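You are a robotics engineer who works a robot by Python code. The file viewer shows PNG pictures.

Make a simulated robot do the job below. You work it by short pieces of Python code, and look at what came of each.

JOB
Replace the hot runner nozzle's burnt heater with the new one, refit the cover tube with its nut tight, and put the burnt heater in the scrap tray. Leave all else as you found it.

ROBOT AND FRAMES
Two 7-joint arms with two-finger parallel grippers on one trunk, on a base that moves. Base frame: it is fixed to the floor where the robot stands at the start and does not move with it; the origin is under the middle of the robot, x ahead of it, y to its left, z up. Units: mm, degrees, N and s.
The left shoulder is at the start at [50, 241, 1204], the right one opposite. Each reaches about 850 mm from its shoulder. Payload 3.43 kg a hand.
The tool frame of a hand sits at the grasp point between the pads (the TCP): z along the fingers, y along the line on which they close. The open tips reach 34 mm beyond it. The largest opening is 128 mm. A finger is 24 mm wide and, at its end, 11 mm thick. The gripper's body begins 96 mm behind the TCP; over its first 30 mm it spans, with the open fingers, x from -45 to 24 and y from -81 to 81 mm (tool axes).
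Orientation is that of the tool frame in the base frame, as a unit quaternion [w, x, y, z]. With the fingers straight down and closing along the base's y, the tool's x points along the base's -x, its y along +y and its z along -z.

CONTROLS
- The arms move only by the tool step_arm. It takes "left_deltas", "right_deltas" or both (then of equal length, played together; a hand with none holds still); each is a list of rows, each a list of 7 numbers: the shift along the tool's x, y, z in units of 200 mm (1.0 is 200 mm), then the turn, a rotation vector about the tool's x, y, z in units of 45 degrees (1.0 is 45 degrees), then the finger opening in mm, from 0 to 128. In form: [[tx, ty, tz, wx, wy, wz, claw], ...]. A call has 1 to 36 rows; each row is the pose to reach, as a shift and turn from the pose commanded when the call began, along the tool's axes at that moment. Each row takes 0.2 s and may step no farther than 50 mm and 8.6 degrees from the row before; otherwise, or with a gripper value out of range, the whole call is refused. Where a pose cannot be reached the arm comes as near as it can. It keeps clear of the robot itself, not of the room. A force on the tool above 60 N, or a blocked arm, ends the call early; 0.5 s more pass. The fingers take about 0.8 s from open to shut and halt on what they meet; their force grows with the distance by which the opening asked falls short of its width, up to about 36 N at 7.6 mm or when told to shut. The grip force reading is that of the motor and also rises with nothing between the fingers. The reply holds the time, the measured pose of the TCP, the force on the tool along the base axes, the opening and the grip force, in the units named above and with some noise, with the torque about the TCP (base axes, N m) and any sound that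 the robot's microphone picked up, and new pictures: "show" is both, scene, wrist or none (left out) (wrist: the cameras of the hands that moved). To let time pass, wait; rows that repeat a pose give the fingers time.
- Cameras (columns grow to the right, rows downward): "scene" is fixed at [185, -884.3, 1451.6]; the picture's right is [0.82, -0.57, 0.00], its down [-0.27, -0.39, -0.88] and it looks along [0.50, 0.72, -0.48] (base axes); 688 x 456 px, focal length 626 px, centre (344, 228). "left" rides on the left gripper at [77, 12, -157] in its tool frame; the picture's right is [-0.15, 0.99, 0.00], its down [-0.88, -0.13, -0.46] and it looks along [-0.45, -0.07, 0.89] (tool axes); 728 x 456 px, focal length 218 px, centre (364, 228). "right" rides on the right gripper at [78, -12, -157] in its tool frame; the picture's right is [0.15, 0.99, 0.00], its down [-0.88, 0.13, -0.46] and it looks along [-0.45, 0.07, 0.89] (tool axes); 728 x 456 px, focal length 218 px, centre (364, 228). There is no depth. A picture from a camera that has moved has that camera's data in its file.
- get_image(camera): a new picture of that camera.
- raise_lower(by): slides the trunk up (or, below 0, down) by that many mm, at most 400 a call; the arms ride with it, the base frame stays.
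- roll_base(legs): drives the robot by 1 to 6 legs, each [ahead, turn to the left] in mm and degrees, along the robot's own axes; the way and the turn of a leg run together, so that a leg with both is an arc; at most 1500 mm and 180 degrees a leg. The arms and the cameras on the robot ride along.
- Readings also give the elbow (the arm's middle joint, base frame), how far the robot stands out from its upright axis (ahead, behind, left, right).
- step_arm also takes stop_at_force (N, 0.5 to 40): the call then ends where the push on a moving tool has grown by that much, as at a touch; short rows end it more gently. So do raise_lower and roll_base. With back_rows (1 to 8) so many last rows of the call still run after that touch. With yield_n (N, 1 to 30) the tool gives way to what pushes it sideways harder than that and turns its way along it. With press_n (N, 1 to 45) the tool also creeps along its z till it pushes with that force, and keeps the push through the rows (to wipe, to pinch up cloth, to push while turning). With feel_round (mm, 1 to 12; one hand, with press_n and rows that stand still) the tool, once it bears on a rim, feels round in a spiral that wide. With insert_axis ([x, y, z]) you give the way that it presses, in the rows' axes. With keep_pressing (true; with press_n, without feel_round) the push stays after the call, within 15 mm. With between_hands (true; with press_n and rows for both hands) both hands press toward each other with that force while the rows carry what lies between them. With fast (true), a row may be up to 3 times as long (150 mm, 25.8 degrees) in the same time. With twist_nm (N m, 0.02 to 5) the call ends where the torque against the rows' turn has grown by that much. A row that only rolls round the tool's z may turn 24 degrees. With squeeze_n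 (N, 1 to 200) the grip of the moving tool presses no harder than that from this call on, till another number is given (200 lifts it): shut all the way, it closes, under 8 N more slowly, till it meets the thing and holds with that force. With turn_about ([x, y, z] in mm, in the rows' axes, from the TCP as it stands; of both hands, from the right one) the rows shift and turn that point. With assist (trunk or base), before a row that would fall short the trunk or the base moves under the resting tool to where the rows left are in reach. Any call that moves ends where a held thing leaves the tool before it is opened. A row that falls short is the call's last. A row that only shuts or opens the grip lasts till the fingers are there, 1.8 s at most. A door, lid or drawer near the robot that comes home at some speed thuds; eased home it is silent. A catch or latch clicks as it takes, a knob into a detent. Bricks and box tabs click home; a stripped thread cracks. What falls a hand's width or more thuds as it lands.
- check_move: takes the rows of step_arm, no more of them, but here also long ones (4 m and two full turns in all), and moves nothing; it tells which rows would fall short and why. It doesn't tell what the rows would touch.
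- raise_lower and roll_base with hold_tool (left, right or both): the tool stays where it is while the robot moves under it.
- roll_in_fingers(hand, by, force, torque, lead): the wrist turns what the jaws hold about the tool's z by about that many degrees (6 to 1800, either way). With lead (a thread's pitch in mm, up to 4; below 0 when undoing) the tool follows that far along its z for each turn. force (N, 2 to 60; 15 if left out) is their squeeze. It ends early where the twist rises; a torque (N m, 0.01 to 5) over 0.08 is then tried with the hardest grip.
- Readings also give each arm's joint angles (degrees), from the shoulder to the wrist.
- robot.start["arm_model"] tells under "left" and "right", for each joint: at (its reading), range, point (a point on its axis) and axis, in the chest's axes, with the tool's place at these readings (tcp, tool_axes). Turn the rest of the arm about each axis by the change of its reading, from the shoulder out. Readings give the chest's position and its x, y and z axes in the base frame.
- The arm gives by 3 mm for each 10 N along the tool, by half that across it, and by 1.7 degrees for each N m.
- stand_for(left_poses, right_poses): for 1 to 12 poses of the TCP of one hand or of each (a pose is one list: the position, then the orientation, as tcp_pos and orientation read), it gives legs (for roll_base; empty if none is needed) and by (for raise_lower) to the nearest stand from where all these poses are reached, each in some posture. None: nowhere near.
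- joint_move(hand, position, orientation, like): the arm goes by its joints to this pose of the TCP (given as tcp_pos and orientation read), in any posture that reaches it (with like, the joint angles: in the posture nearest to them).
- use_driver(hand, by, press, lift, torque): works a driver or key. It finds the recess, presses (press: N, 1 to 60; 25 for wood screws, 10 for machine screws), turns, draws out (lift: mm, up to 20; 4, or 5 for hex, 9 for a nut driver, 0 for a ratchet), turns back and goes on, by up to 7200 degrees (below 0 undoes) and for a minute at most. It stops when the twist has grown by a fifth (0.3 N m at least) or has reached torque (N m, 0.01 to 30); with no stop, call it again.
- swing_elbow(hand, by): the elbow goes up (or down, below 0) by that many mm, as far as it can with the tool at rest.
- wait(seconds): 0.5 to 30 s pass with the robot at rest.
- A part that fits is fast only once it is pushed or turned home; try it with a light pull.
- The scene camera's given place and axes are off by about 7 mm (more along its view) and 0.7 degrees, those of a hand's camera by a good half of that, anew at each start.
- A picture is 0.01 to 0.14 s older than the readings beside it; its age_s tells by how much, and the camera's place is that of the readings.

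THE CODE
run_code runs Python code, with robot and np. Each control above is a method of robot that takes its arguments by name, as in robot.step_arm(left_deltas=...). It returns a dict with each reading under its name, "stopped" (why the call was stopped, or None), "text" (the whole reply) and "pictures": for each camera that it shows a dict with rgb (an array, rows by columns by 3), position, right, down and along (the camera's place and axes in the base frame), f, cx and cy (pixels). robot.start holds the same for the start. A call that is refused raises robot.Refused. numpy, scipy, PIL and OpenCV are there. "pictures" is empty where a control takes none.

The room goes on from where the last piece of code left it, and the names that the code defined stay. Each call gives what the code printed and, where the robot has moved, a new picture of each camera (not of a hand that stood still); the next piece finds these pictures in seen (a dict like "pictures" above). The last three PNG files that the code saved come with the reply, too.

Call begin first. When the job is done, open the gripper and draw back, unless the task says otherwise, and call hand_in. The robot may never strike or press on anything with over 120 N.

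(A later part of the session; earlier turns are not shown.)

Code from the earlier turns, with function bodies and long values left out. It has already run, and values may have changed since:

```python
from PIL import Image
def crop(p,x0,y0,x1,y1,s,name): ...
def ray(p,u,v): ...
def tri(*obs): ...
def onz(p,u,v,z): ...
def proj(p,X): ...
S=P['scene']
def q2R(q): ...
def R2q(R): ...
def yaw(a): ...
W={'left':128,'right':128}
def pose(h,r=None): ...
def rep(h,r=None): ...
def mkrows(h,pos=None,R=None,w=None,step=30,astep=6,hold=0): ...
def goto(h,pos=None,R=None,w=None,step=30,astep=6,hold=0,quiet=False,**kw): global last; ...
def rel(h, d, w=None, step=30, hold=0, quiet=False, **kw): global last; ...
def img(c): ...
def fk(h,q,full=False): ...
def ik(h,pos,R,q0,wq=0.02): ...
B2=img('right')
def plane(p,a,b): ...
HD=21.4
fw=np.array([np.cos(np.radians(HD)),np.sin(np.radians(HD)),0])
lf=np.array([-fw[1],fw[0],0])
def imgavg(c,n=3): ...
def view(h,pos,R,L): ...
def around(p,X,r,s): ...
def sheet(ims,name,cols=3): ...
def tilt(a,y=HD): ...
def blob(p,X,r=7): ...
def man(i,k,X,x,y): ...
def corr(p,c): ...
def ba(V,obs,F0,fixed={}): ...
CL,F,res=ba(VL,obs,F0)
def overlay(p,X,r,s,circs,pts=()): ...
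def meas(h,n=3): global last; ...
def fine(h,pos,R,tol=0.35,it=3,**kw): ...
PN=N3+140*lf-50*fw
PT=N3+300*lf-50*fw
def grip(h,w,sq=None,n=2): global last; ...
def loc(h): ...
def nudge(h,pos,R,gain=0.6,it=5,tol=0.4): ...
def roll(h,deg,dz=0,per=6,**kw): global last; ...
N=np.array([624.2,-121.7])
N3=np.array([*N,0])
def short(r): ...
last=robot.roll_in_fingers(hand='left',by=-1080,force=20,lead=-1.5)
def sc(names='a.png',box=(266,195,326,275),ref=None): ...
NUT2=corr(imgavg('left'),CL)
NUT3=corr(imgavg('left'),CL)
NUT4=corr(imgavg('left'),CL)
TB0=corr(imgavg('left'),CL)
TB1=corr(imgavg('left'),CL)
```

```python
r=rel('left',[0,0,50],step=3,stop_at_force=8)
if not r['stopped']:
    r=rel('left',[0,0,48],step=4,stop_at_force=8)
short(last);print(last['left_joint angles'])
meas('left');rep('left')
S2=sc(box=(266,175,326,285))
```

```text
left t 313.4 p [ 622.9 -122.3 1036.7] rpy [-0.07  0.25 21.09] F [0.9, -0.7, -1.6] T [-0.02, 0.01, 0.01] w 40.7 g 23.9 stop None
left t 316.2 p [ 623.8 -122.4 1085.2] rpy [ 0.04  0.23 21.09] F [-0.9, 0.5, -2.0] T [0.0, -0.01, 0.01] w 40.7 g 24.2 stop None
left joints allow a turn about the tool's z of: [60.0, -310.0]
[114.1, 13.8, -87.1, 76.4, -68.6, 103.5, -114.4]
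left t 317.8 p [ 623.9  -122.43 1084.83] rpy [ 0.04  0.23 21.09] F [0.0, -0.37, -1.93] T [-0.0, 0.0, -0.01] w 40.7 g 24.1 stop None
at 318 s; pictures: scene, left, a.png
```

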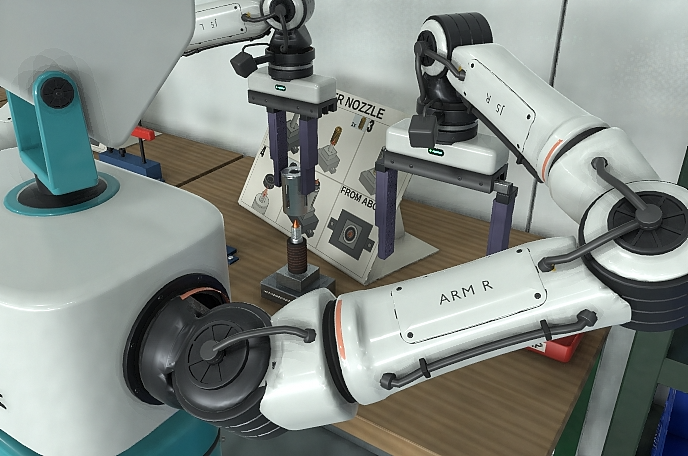

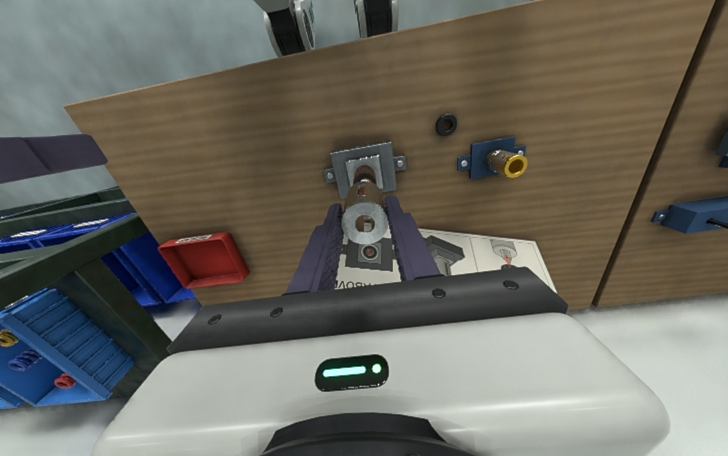

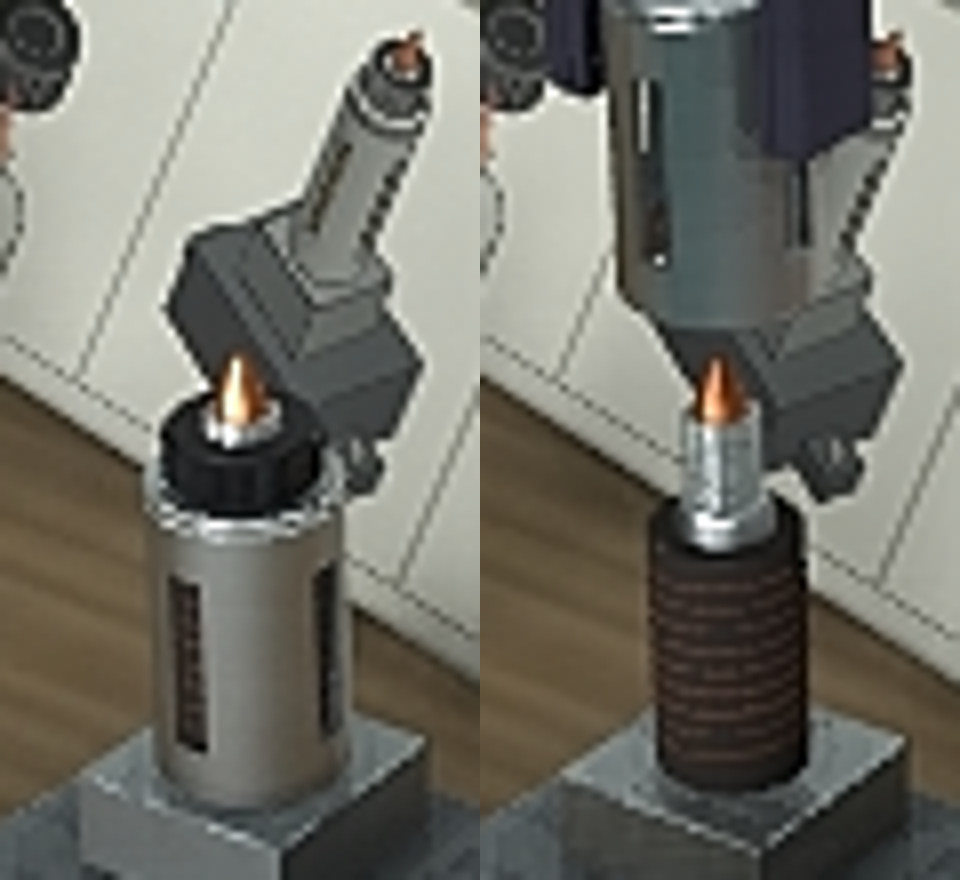

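```python
TB2=corr(imgavg('left'),CL);TB2['pose']=pose('left')
print(PT)
goto('left',PT+[0,0,1075],yaw(HD),step=25)
goto('left',PT+[0,0,938],yaw(HD),step=25,hold=1)
nudge('left',PT+[0,0,935],yaw(HD),tol=2,gain=0.5,it=3)
rel('left',[0,0,-20],step=0.7,stop_at_force=3.5)
meas('left');rep('left')
```

```text
[468.28 141.07   0.  ]
left t 320.8 p [ 466.1  141.9 1076.6] rpy [-0.34  0.06 21.68] F [-0.4, -0.2, -1.1] T [-0.02, -0.01, -0.01] w 40.7 g 24.0 stop None
left t 322.5 p [470.8 140.5 936.1] rpy [ 0.18 -0.27 20.98] F [0.0, -0.1, -2.5] T [0.01, 0.01, -0.01] w 40.7 g 24.2 stop None
   err [-1.22 -0.03 -0.9 ] [0.2  0.16 0.16]
   err [ 0.18 -0.53  0.4 ] [0.2  0.16 0.16]
   err [-0.02 -0.33 -0.3 ] [-0.07 -0.25  0.03]
left t 325.5 p [468.3 141.4 935.3] rpy [-0.07  0.25 21.43] F [-0.5, 0.3, -1.1] T [-0.02, 0.0, 0.03] w 40.7 g 24.7 stop None
left t 330.4 p [468.  142.1 922.3] rpy [-0.07  0.25 21.43] F [0.4, 1.1, -0.1] T [0.02, 0.04, -0.04] w 40.7 g 24.5 stop stopped in row 22 (left hand): the force on the tool changed by as much as was asked; the commanded pose now lies on the row's line, as far along as the tool got
left t 331.9 p [468.  142.1 922.3] rpy [-0.07  0.25 21.43] F [-0.3, 0.57, -0.23] T [-0.01, 0.04, 0.01] w 40.7 g 24.3 stop None
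at 332 s; pictures: scene, left
```

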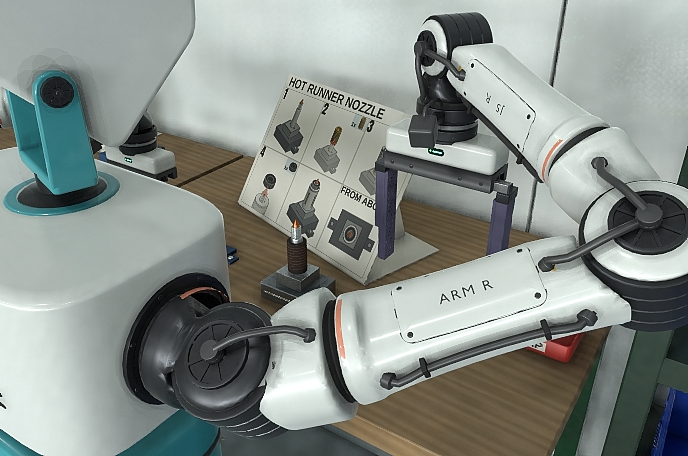

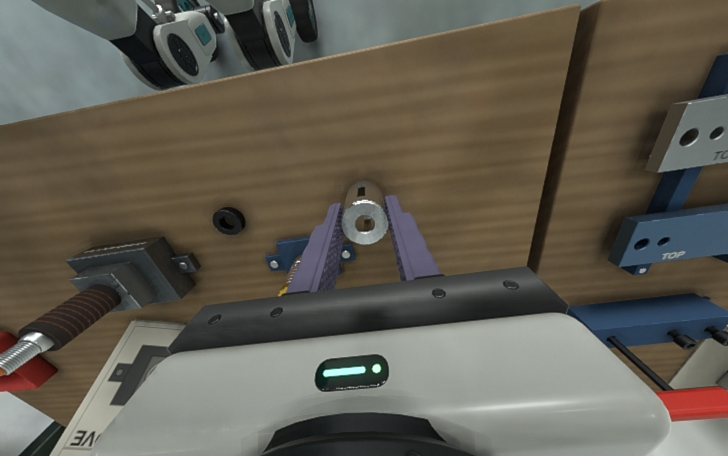

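```python
TBP=pose('left')
TB3=corr(imgavg('left'),CL);TB3['pose']=pose('left')
grip('left',62,n=5)
rel('left',[0,0,45],step=10)
rel('left',[0,0,60],squeeze_n=200)
rows=mkrows('right',[*N,1065],yaw(HD),w=58)
print(robot.check_move(right_deltas=rows)['text'])
goto('right',[*N,1065],yaw(HD),w=58,hold=1)
print(last['right_joint angles'],last['right_elbow'])
nudge('right',[*N,1045],yaw(HD),tol=1.2,gain=0.8,it=2)
p=imgavg('right')
overlay(p,[*N,950],50,8,[(N,957,16)],[[*N,996]]).save('a.png')
```

```text
left t 334.5 p [468.  142.1 922.3] rpy [-0.07  0.25 21.43] F [-0.35, 0.45, 0.25] T [0.0, 0.03, 0.02] w 61.6 g 0.0 stop None
left t 335.9 p [468.3 140.4 967.9] rpy [-0.07  0.25 21.43] F [0.1, 0.0, 0.8] T [0.0, 0.02, 0.01] w 61.6 g 0.0 stop None
left t 336.8 p [ 468.   140.9 1028. ] rpy [-0.07  0.25 21.43] F [0.4, -0.4, -0.6] T [0.01, 0.02, 0.01] w 61.6 g 0.0 stop None
every row is in reach
right t 339.7 p [ 623.9 -122.5 1064.3] rpy [-0.23  0.04 21.43] F [-0.1, 0.6, 0.4] T [0.01, -0.01, 0.03] w 57.7 g 0.0 stop None
[117.4, 0.8, -95.9, 66.7, -62.7, 96.1, -114.2] [592.7, -418.5, 1260.4]
   err [ 0.  -0.6 -5. ] [ 0.2  -0.43  0.03]
   err [-0.1 -1.  -1.5] [0.03 0.47 0.03]
right t 341.8 p [ 624.3 -120.7 1046.5] rpy [ 0.03 -0.47 21.43] F [0.1, 0.3, 0.4] T [-0.01, 0.0, 0.05] w 57.7 g 0.1 stop None
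at 342 s; pictures: scene, right, left, a.png
```

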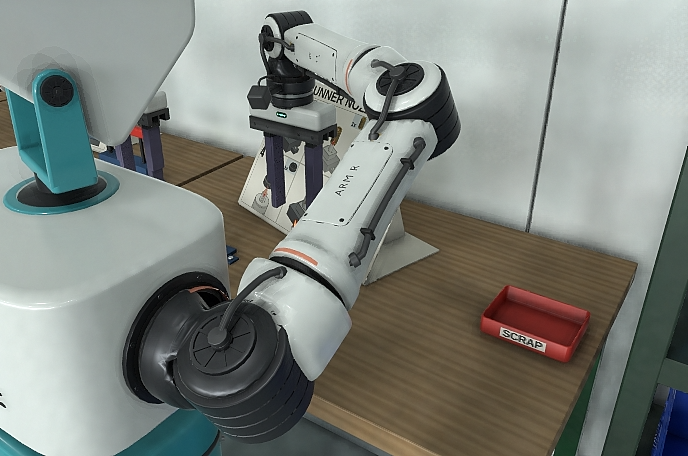

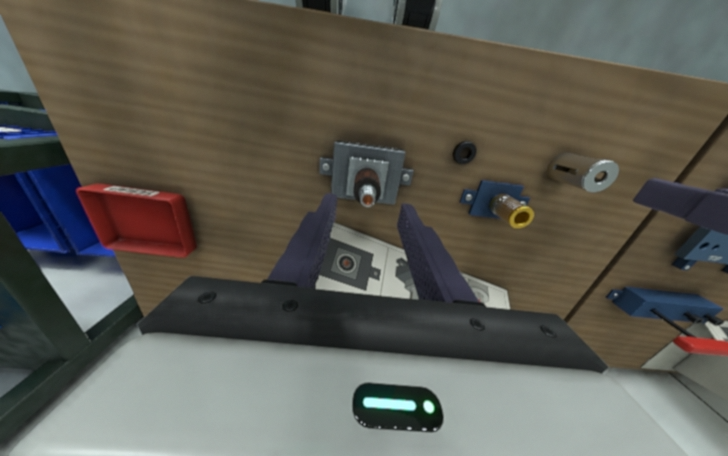

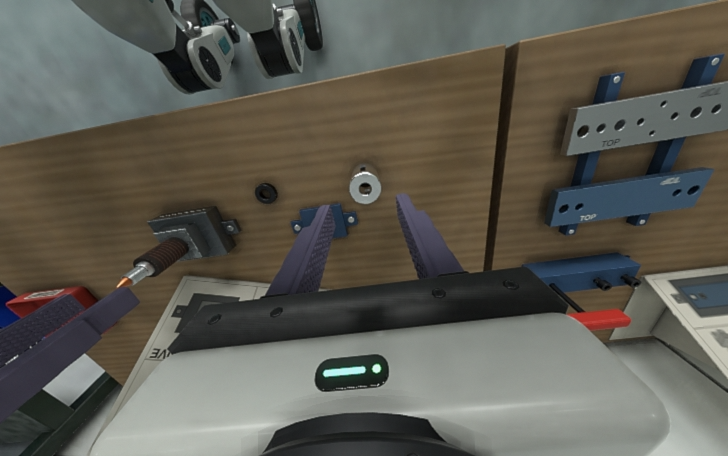

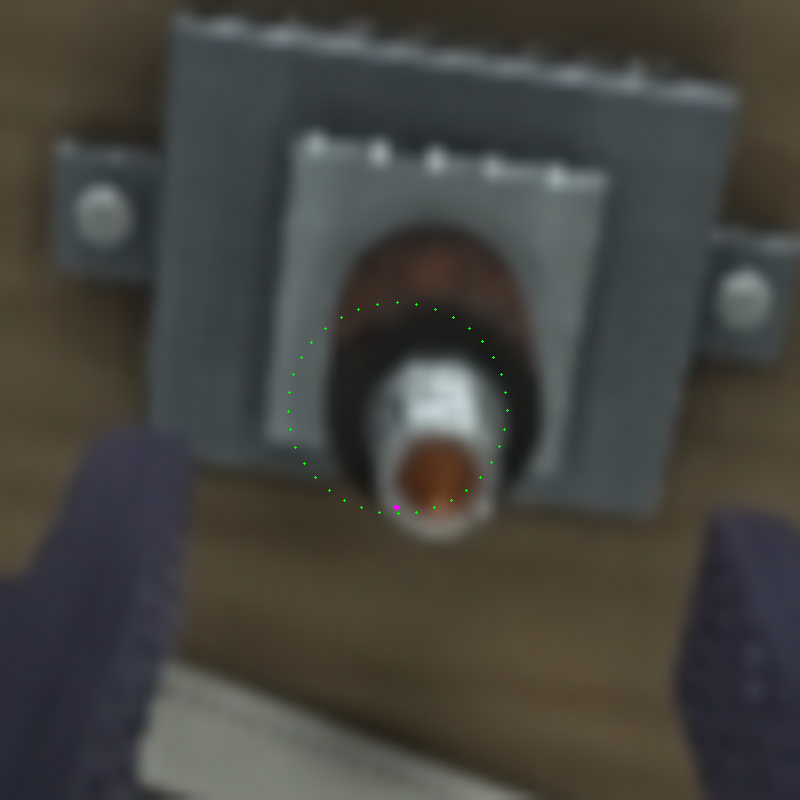

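```python
r=rel('right',[0,0,-79],step=5,stop_at_force=5)
nudge('right',[*N,966],yaw(HD),tol=1.0,gain=0.4,it=4)
grip('right',0,25,n=3);loc('right')
OH1=imgavg('right');OH1['pose']=pose('right')
r=rel('right',[0,0,15],step=1.5,stop_at_force=10)
p=corr(imgavg('left'),CL)
around(p,[*N,950],70,6)[0].save('a.png')
```

```text
right t 345.5 p [ 623.  -120.2  965.6] rpy [ 0.03 -0.47 21.43] F [-0.6, 0.5, 0.4] T [-0.01, -0.01, 0.0] w 57.7 g 0.1 stop None
   err [0.1 0.5 0.5] [0.03 0.47 0.03]
   err [0.  0.2 0.6] [-0.23 -0.04 -0.08]
right t 347.5 p [ 624.2 -121.9  965.4] rpy [-0.23  0.04 21.32] F [0.0, 0.5, -0.1] T [0.01, 0.01, 0.0] w 57.7 g 0.1 stop None
right t 350.7 p [ 623.95 -121.7   965.7 ] rpy [ 0.04  0.23 21.43] F [-0.15, 0.05, 0.4] T [0.04, 0.02, 0.0] w 31.9 g 21.8 stop None
   tool F [ 0.12  0.1  -0.4 ] T [-0.04  0.   -0.  ]
right t 353.1 p [ 623.8 -121.7  982.6] rpy [ 0.18  0.32 21.45] F [-2.6, 1.8, -2.8] T [0.09, 0.1, 0.0] w 31.9 g 21.8 stop None
at 353 s; pictures: scene, right, a.png
```

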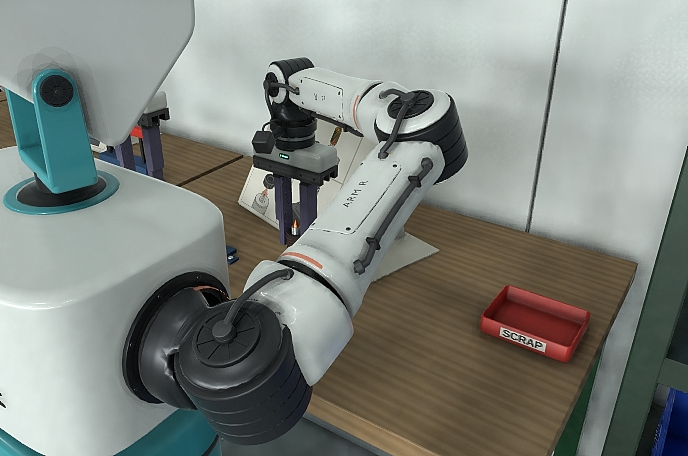

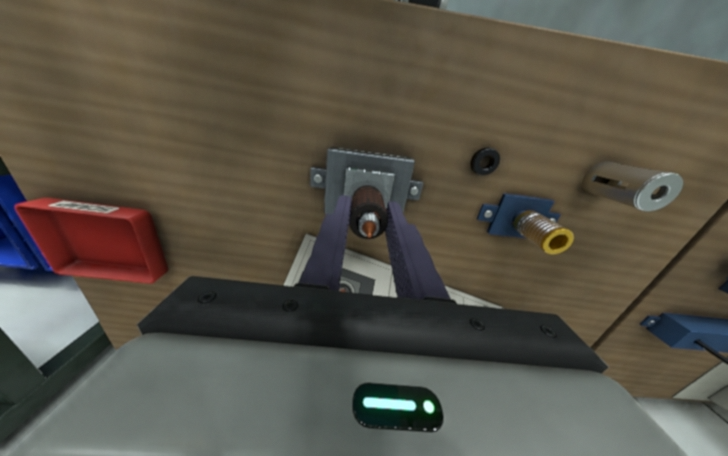

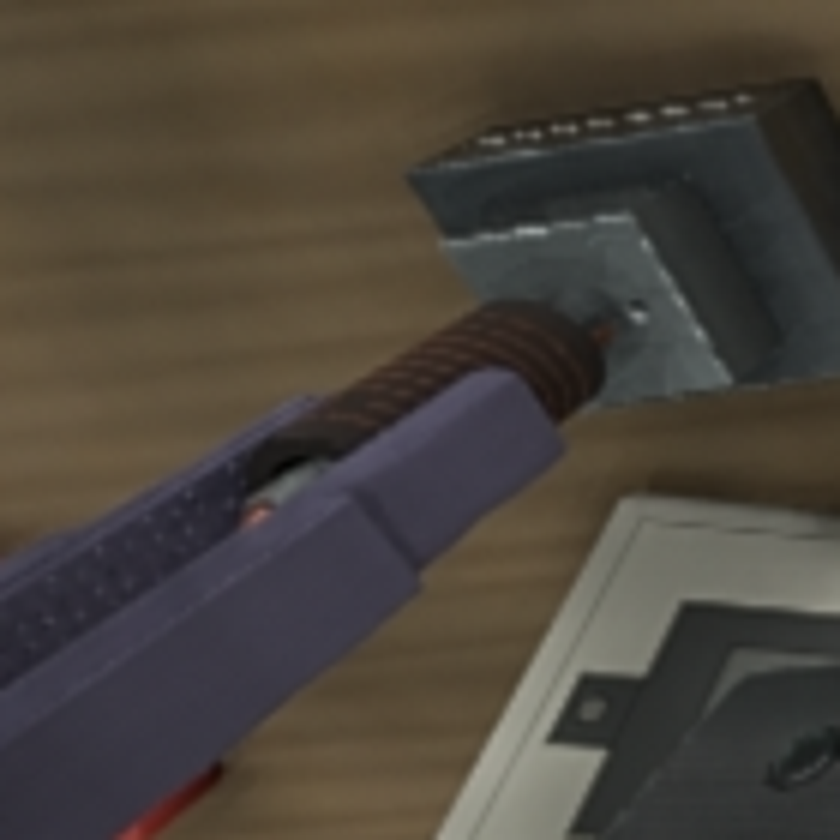

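```python
r=rel('right',[0,0,50],step=3,stop_at_force=10)
if not r['stopped']:
    r=rel('right',[0,0,55],step=4,stop_at_force=10)
short(last)
meas('right');rep('right')
p=corr(imgavg('left'),CL);OL1=p
q=imgavg('right')
sheet([around(p,[*N,915],40,8)[0],around(p,[*N,1020],40,8)[0]],'a.png',2)
around(q,[*N,930],50,8)[0].save('b.png')
```

```text
right t 356.9 p [ 622.7 -121.2 1032.5] rpy [ 0.13  0.09 21.43] F [-0.8, 0.4, -2.4] T [0.01, 0.02, -0.01] w 31.9 g 22.4 stop None
right t 360.1 p [ 624.4 -121.  1087.1] rpy [ 0.04  0.23 21.43] F [0.7, 0.5, -0.8] T [-0.03, 0.0, -0.01] w 31.9 g 21.8 stop None
right joints allow a turn about the tool's z of: [290.0, -60.0]
right t 361.6 p [ 624.33 -121.03 1086.9 ] rpy [ 0.04  0.23 21.43] F [0.07, 0.3, -2.17] T [0.0, 0.01, 0.01] w 31.9 g 21.6 stop None
at 362 s; pictures: scene, right, a.png, b.png
```

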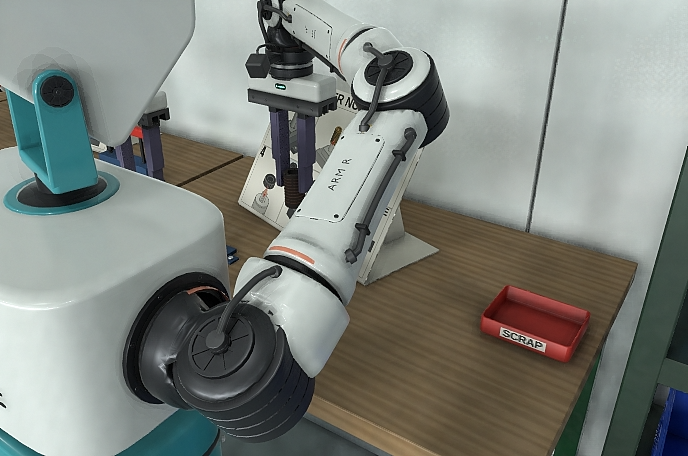

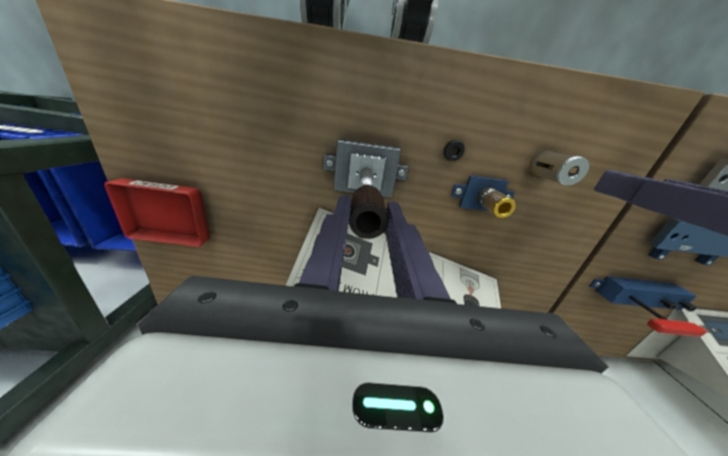

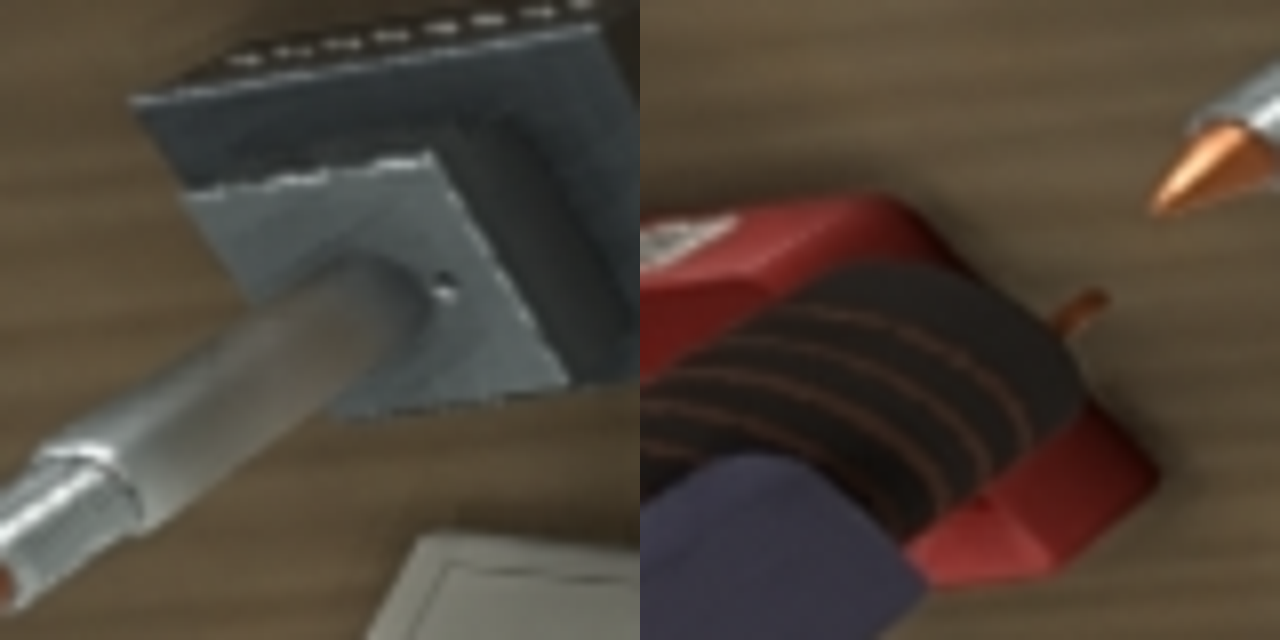

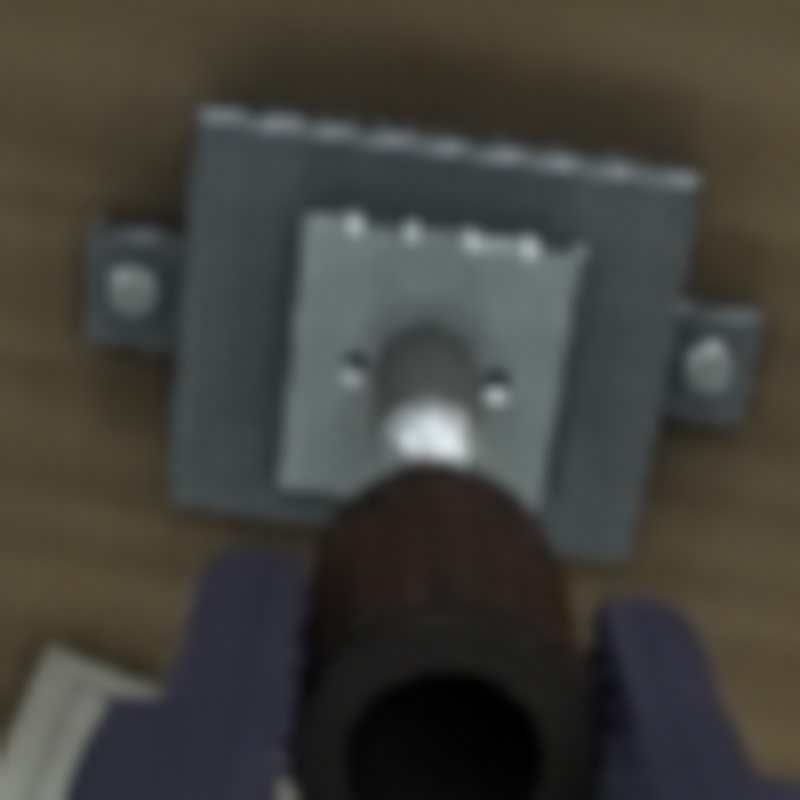

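```python
RB=np.array([205.,-325.5,0])
def rf(X):
    d=np.array(X)-RB;return np.array([d@fw,d@lf,d[2]])
def wf(x,y,z): return RB+x*fw+y*lf+np.array([0,0,z])
crop(S,470,275,600,370,7,'a.png')
crop(TB1,80,240,240,350,6,'b.png')
Image.fromarray(NUT2['rgb']).save('c.png')
```

```text
at 362 s; pictures: a.png, b.png, c.png
```

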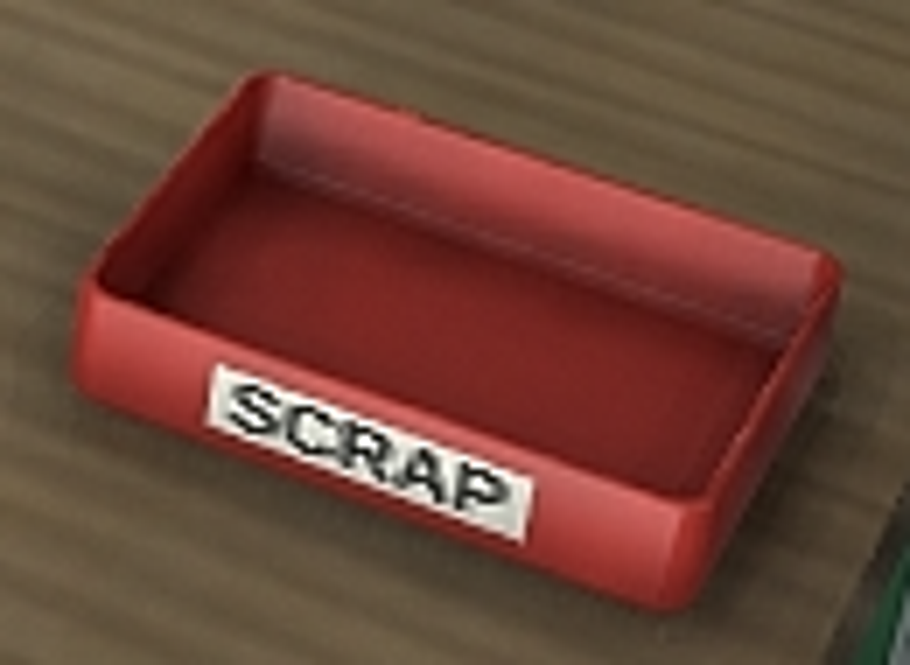

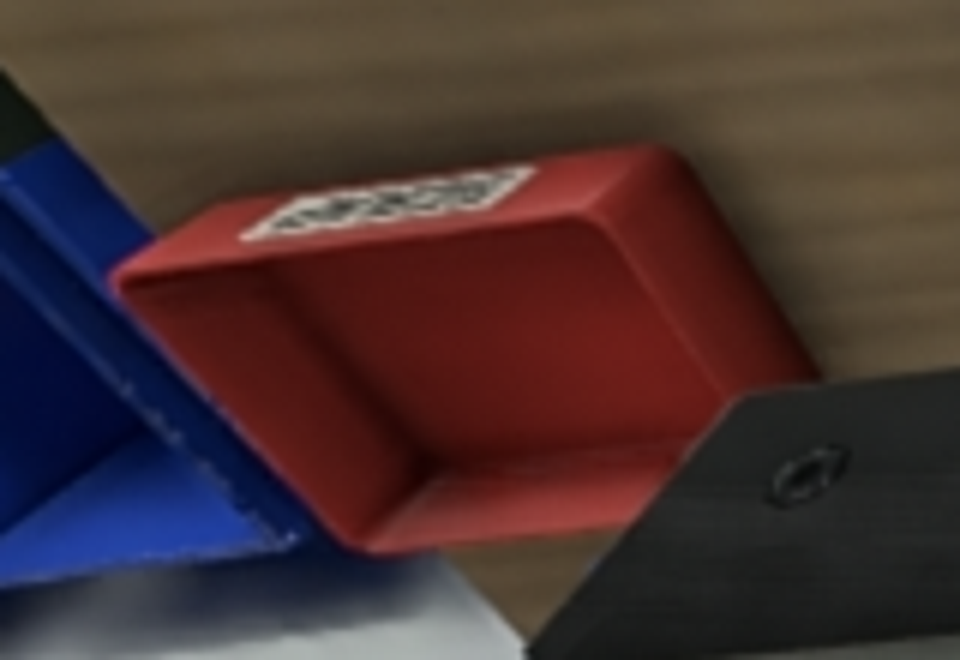

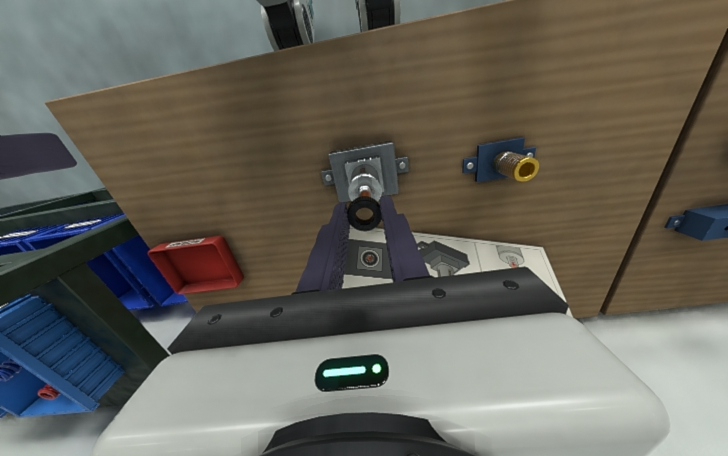

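```python
def s_(x,y):return (S,470+x/7,275+y/7)
def t_(x,y):return (TB1,80+x/6,240+y/6)
for n,a,b in (('nearL',s_(88,280),t_(597,213)),('nearR',s_(690,505),t_(112,280)),('farR',s_(835,260),t_(358,550))):
    X,e=tri(a,b);print(n,rf(X),e)
for uv in ((149,252),(222,237),(244,279),(183,295)):print(rf(onz(NUT2,*uv,882)))
print('edge',rf(onz(NUT2,46,101,849.5)),rf(onz(NUT2,192,312,849.5)))
n1,c1=plane(B2,(258,172),(0,310));n2,c2=plane(NUT2,(125,217),(0,260));n3,c3=plane(NUT2,(135,232),(0,290))
for n,c in((n2,c2),(n3,c3)):
    print('post',rf([*np.linalg.solve([n1[:2],n[:2]],[c1-n1[2]*900,c-n[2]*900]),900]))
n1,c1=plane(B2,(258,185),(0,360))
for n,c in((n2,c2),(n3,c3)):
    print('post',rf([*np.linalg.solve([n1[:2],n[:2]],[c1-n1[2]*900,c-n[2]*900]),900]))
```

```text
nearL [ 545.39 -254.21  878.77] [3.59, 3.59]
nearR [ 544.27 -386.22  879.16] [5.14, 5.14]
farR [ 647.   -387.23  878.73] [4.94, 4.94]
[ 545.93 -386.38  882.  ]
[ 536.19 -235.18  882.  ]
[ 633.88 -234.25  882.  ]
[ 655.46 -379.06  882.  ]
edge [ 289.26 -421.66  849.5 ] [ 734.9 -426.9  849.5]
post [ 482.85 -453.35  900.  ]
post [ 534.5  -530.35  900.  ]
post [ 475.35 -404.52  900.  ]
post [ 517.81 -456.19  900.  ]
at 362 s; pictures: none, as the robot has not moved
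```

```python
a=np.radians(-35);dr=np.cos(a)*fw+np.sin(a)*lf
TC=wf(593,-316,0)
goto('right',wf(520,-200,1075),yaw(HD),step=25)
tgt=TC-10*dr+[0,0,975]
print(robot.check_move(right_deltas=mkrows('right',tgt,tilt(55,HD-35),step=20,astep=4))['text'])
q,e=ik('right',rf(tgt)-[0,0,last['chest position'][2]],tilt(55,-35),np.array(last['right_joint angles']));print(q,e,fk('right',q,True)[2][3])
print(last['right_joint angles'],rf(last['right_elbow']))
```

```text
right t 364.2 p [ 760.9 -323.6 1075.8] rpy [-0.34  0.06 21.45] F [-0.2, 0.5, -2.2] T [0.0, -0.02, 0.01] w 31.9 g 21.5 stop None
every row is in reach
[ 104.18   46.06 -109.17  110.92 -138.15   89.42  -76.11] 0.024156172402183016 [ 273.24 -451.4    49.7 ]
[118.2, 31.5, -99.9, 74.9, -68.4, 101.3, -136.8] [ 290.51 -386.76 1247.1 ]
at 364 s; pictures: scene, right
```

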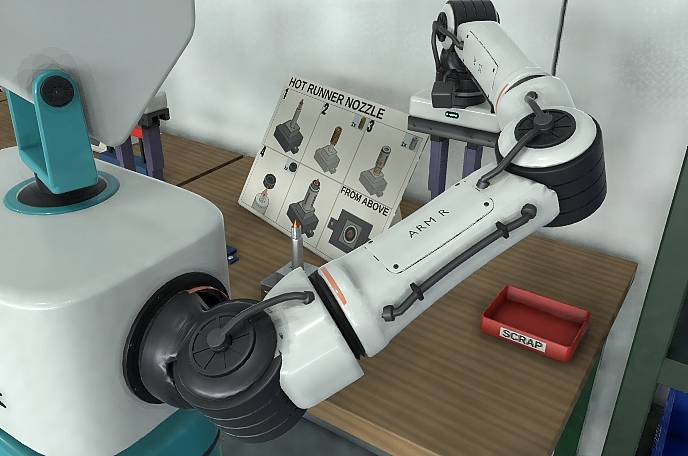

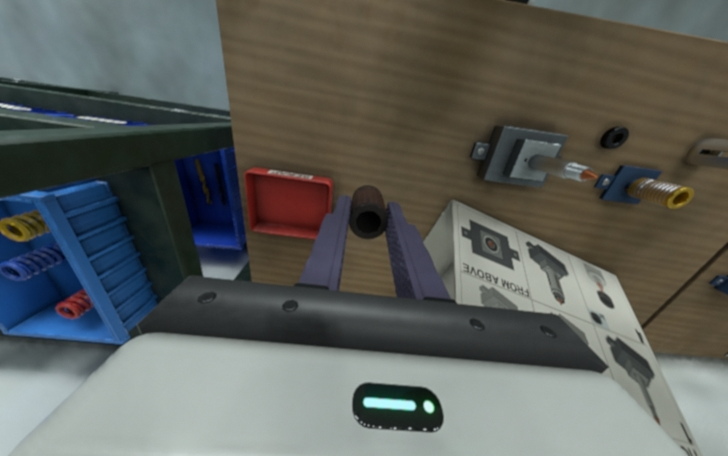

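```python
goto('right',tgt,tilt(55,HD-35),step=20,astep=4,hold=1)
print(last['right_joint angles'],rf(last['right_elbow']));short(last)
p=corr(imgavg('left'),CL);Image.fromarray(p['rgb']).save('a.png')
```

```text
right t 368.2 p [ 863.9 -400.3  973.9] rpy [  0.67 -55.04 -14.21] F [0.1, -0.2, -1.9] T [0.01, 0.07, -0.04] w 31.9 g 21.5 stop None
[113.2, 42.5, -120.9, 110.6, -133.5, 84.0, -70.2] [ 271.68 -440.29 1206.2 ]
right joints allow a turn about the tool's z of: [270.0, -110.0]
at 368 s; pictures: scene, right, a.png
```

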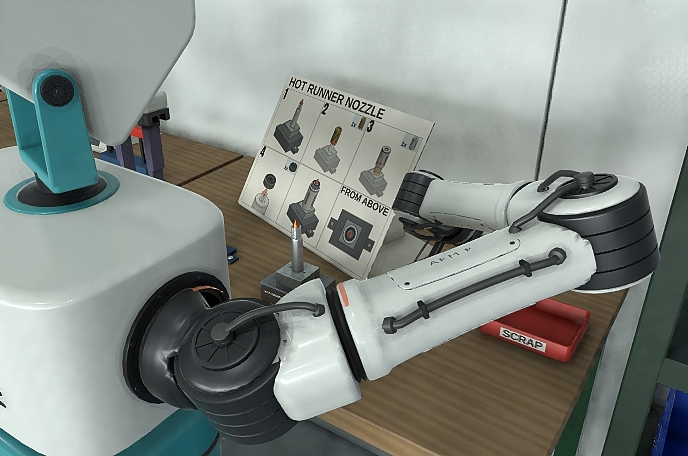

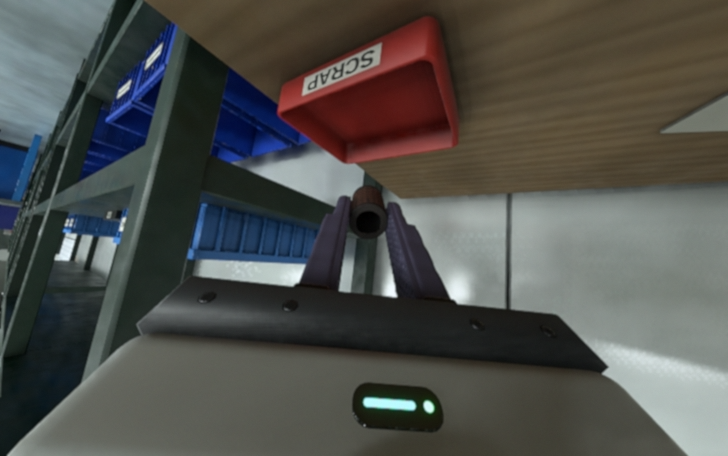

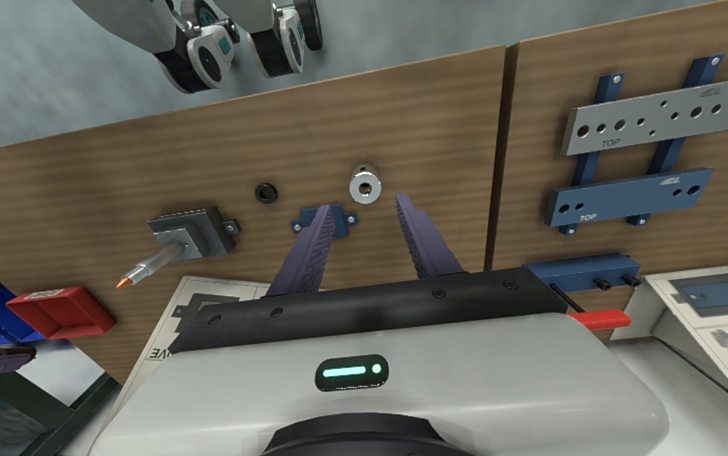

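```python
r=rel('right',[0,0,-55],step=5,stop_at_force=4)
if not r['stopped']:
    r=rel('right',[0,0,-24],step=1,stop_at_force=3)
meas('right');rep('right')
```

```text
right t 370.8 p [ 863.9 -400.2  918.7] rpy [  0.69 -55.15 -14.23] F [0.1, -0.1, -0.8] T [0.0, 0.05, 0.0] w 31.9 g 21.4 stop None
right t 374.8 p [ 862.6 -399.1  902.9] rpy [  0.61 -55.15 -14.31] F [0.4, -0.1, 0.0] T [-0.01, -0.06, 0.02] w 31.9 g 21.7 stop stopped in row 18 (right hand): the force on the tool changed by as much as was asked; the commanded pose now lies on the row's line, as far along as the tool got
right t 376.4 p [ 862.6 -399.1  902.9] rpy [  0.61 -55.15 -14.31] F [0.0, 0.1, 0.43] T [0.01, -0.07, -0.02] w 31.9 g 21.4 stop None
at 376 s; pictures: scene, right
```

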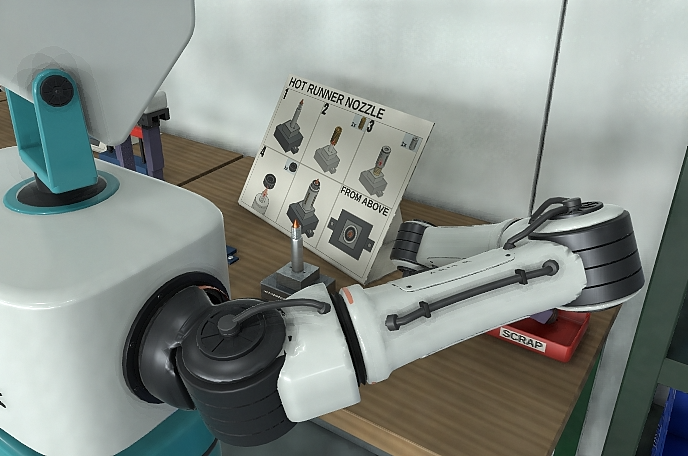

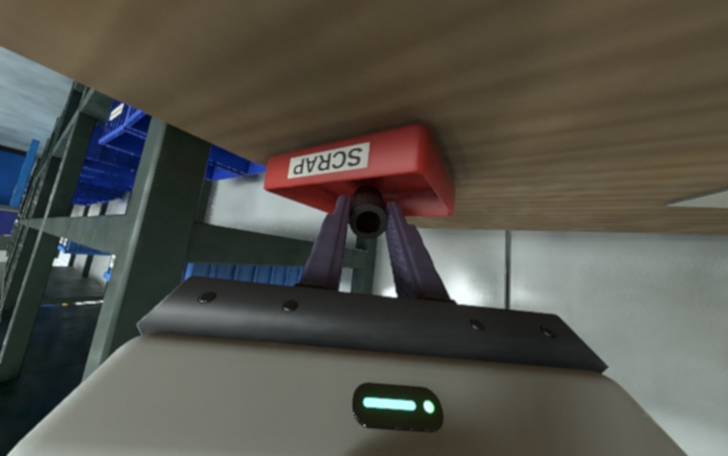

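```python
W['right']=44
last=robot.step_arm(right_deltas=[[0,0,0,0,0,0,44]]*6);short(last)
meas('right',2);rep('right')
r=rel('right',[0,0,40],step=5);short(r)
r=rel('right',[0,0,60],step=20,squeeze_n=200)
p=imgavg('right');around(p,TC+[0,0,865],90,5)[0].save('a.png')
```

```text
right joints allow a turn about the tool's z of: [260.0, -120.0]
right t 379.1 p [ 862.6  -399.15  902.9 ] rpy [  0.61 -55.15 -14.31] F [-0.4, 0.35, 0.35] T [0.02, 0.0, -0.02] w 44.0 g 0.0 stop None
right t 381.2 p [ 864.4 -399.6  942.7] rpy [  0.69 -55.15 -14.23] F [-0.6, 0.1, -0.1] T [0.02, 0.03, 0.0] w 44.0 g 0.1 stop None
right joints allow a turn about the tool's z of: [270.0, -120.0]
right t 382.2 p [ 863.3 -399.3 1004.3] rpy [  0.59 -55.05 -14.3 ] F [0.6, 0.1, -0.1] T [0.02, 0.02, -0.01] w 44.0 g 0.0 stop None
at 382 s; pictures: scene, right, a.png
```

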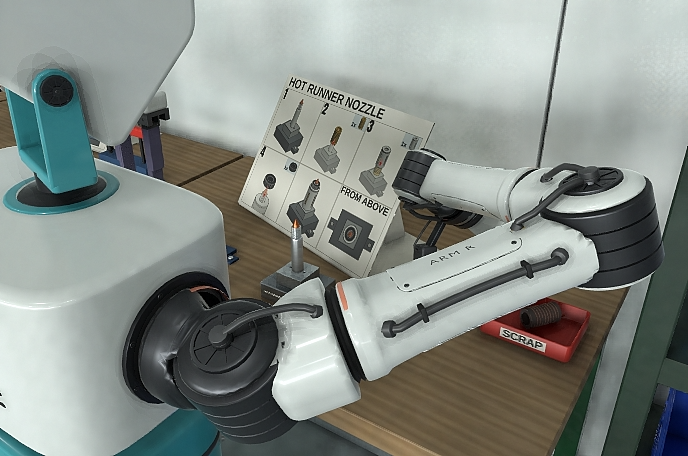

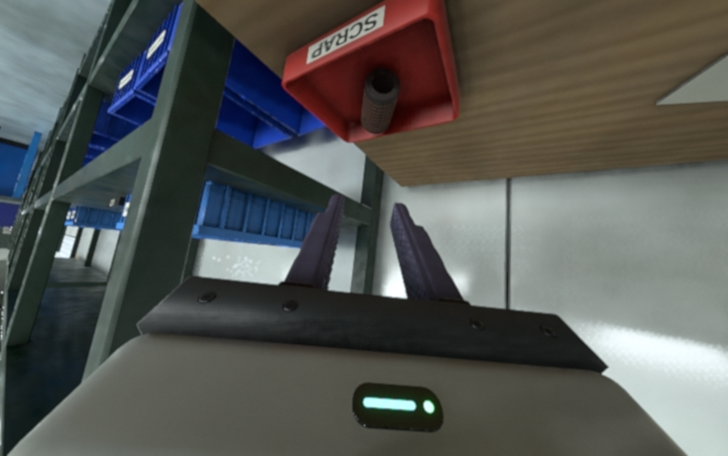

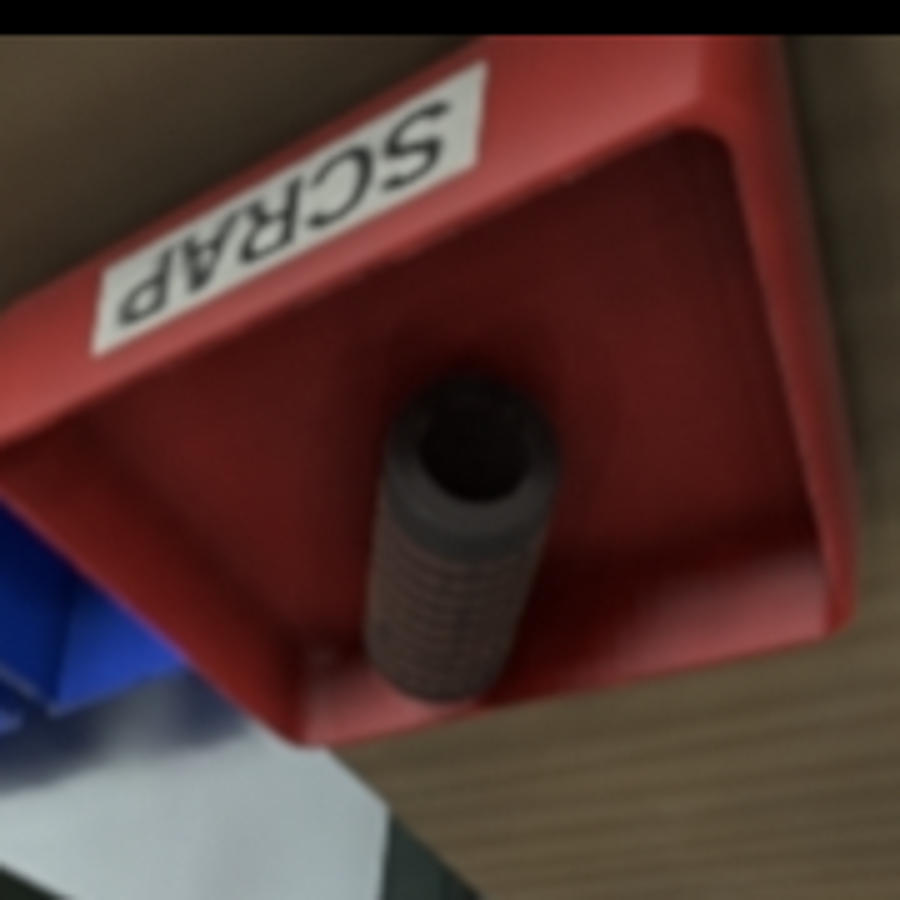

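```python
goto('right',wf(500,-230,1060),yaw(HD),step=20,astep=5,w=128)
tg=N3-150*lf-30*fw+[0,0,1010]
rows=mkrows('right',tg,tilt(45,HD+75),step=20,astep=5)
print(robot.check_move(right_deltas=rows)['text'])
for yy in (45,60,75,90):
    q,e=ik('right',rf(tg)-[0,0,last['chest position'][2]],tilt(45,yy),np.array(last['right_joint angles']));print(yy,q,round(e,1),fk('right',q,True)[2][3])
goto('left',N3+100*lf+[0,0,1055],yaw(HD),w=70)
HV=[]
view('left',N3+20*fw+[0,0,1040],yaw(HD),HV)
view('left',N3+10*fw+[0,0,980],yaw(HD),HV)
goto('left',N3+[0,0,1050],yaw(HD))
sheet([overlay(corr(p,CL),[*N,901.5],30,10,[(N,901.5,13)]) for p in HV],'a.png',2)
```

```text
right t 385.3 p [ 754.1 -357.  1059.2] rpy [ 0.09 -0.13 21.56] F [-0.1, 0.2, 1.1] T [-0.01, -0.02, -0.02] w 128.0 g 0.0 stop None
right hand would fall short: row 14, 15, 16, 17, 18 (row 14: joint 7 at its end (1 is at the shoulder); short by 6.0 mm and 5.0 degrees; another posture of the arm reaches the last pose; with assist the robot looks for a place from which the rows are in reach)
45 [ 108.05   63.06  -96.78  134.53 -101.08   51.48 -145.79] 0.0 [ 200.96 -508.63   46.73]
60 [  86.35   63.58  -73.5   128.82  -89.82   57.11 -171.  ] 7.0 [ 205.04 -510.34   -4.19]
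75 [  98.79   62.    -86.91  130.27  -89.99   53.02 -171.  ] 46.9 [ 210.96 -505.6    25.99]
90 [ 144.23   49.16 -146.    134.34  -95.97   13.8  -171.  ] 82.6 [ 186.76 -468.48  161.65]
left t 387.1 p [ 587.   -27.6 1055.1] rpy [-0.03  0.47 21.56] F [0.2, -0.5, -0.2] T [0.01, -0.02, -0.01] w 69.9 g 0.2 stop None
left t 388.5 p [ 642.9 -114.9 1037.9] rpy [ 0.23 -0.04 21.45] F [0.3, 0.4, -0.3] T [-0.01, 0.02, -0.03] w 69.9 g 0.0 stop None
left t 389.6 p [ 634.3 -118.5  983.1] rpy [-0.2  -0.43 20.98] F [-0.2, 0.0, -0.4] T [0.01, -0.03, -0.04] w 69.9 g 0.0 stop None
left t 390.7 p [ 622.7 -122.3 1049.5] rpy [ 0.09 -0.13 21.56] F [-0.2, 0.1, 1.5] T [-0.05, 0.02, -0.01] w 69.9 g 0.0 stop None
at 391 s; pictures: scene, right, left, a.png
```

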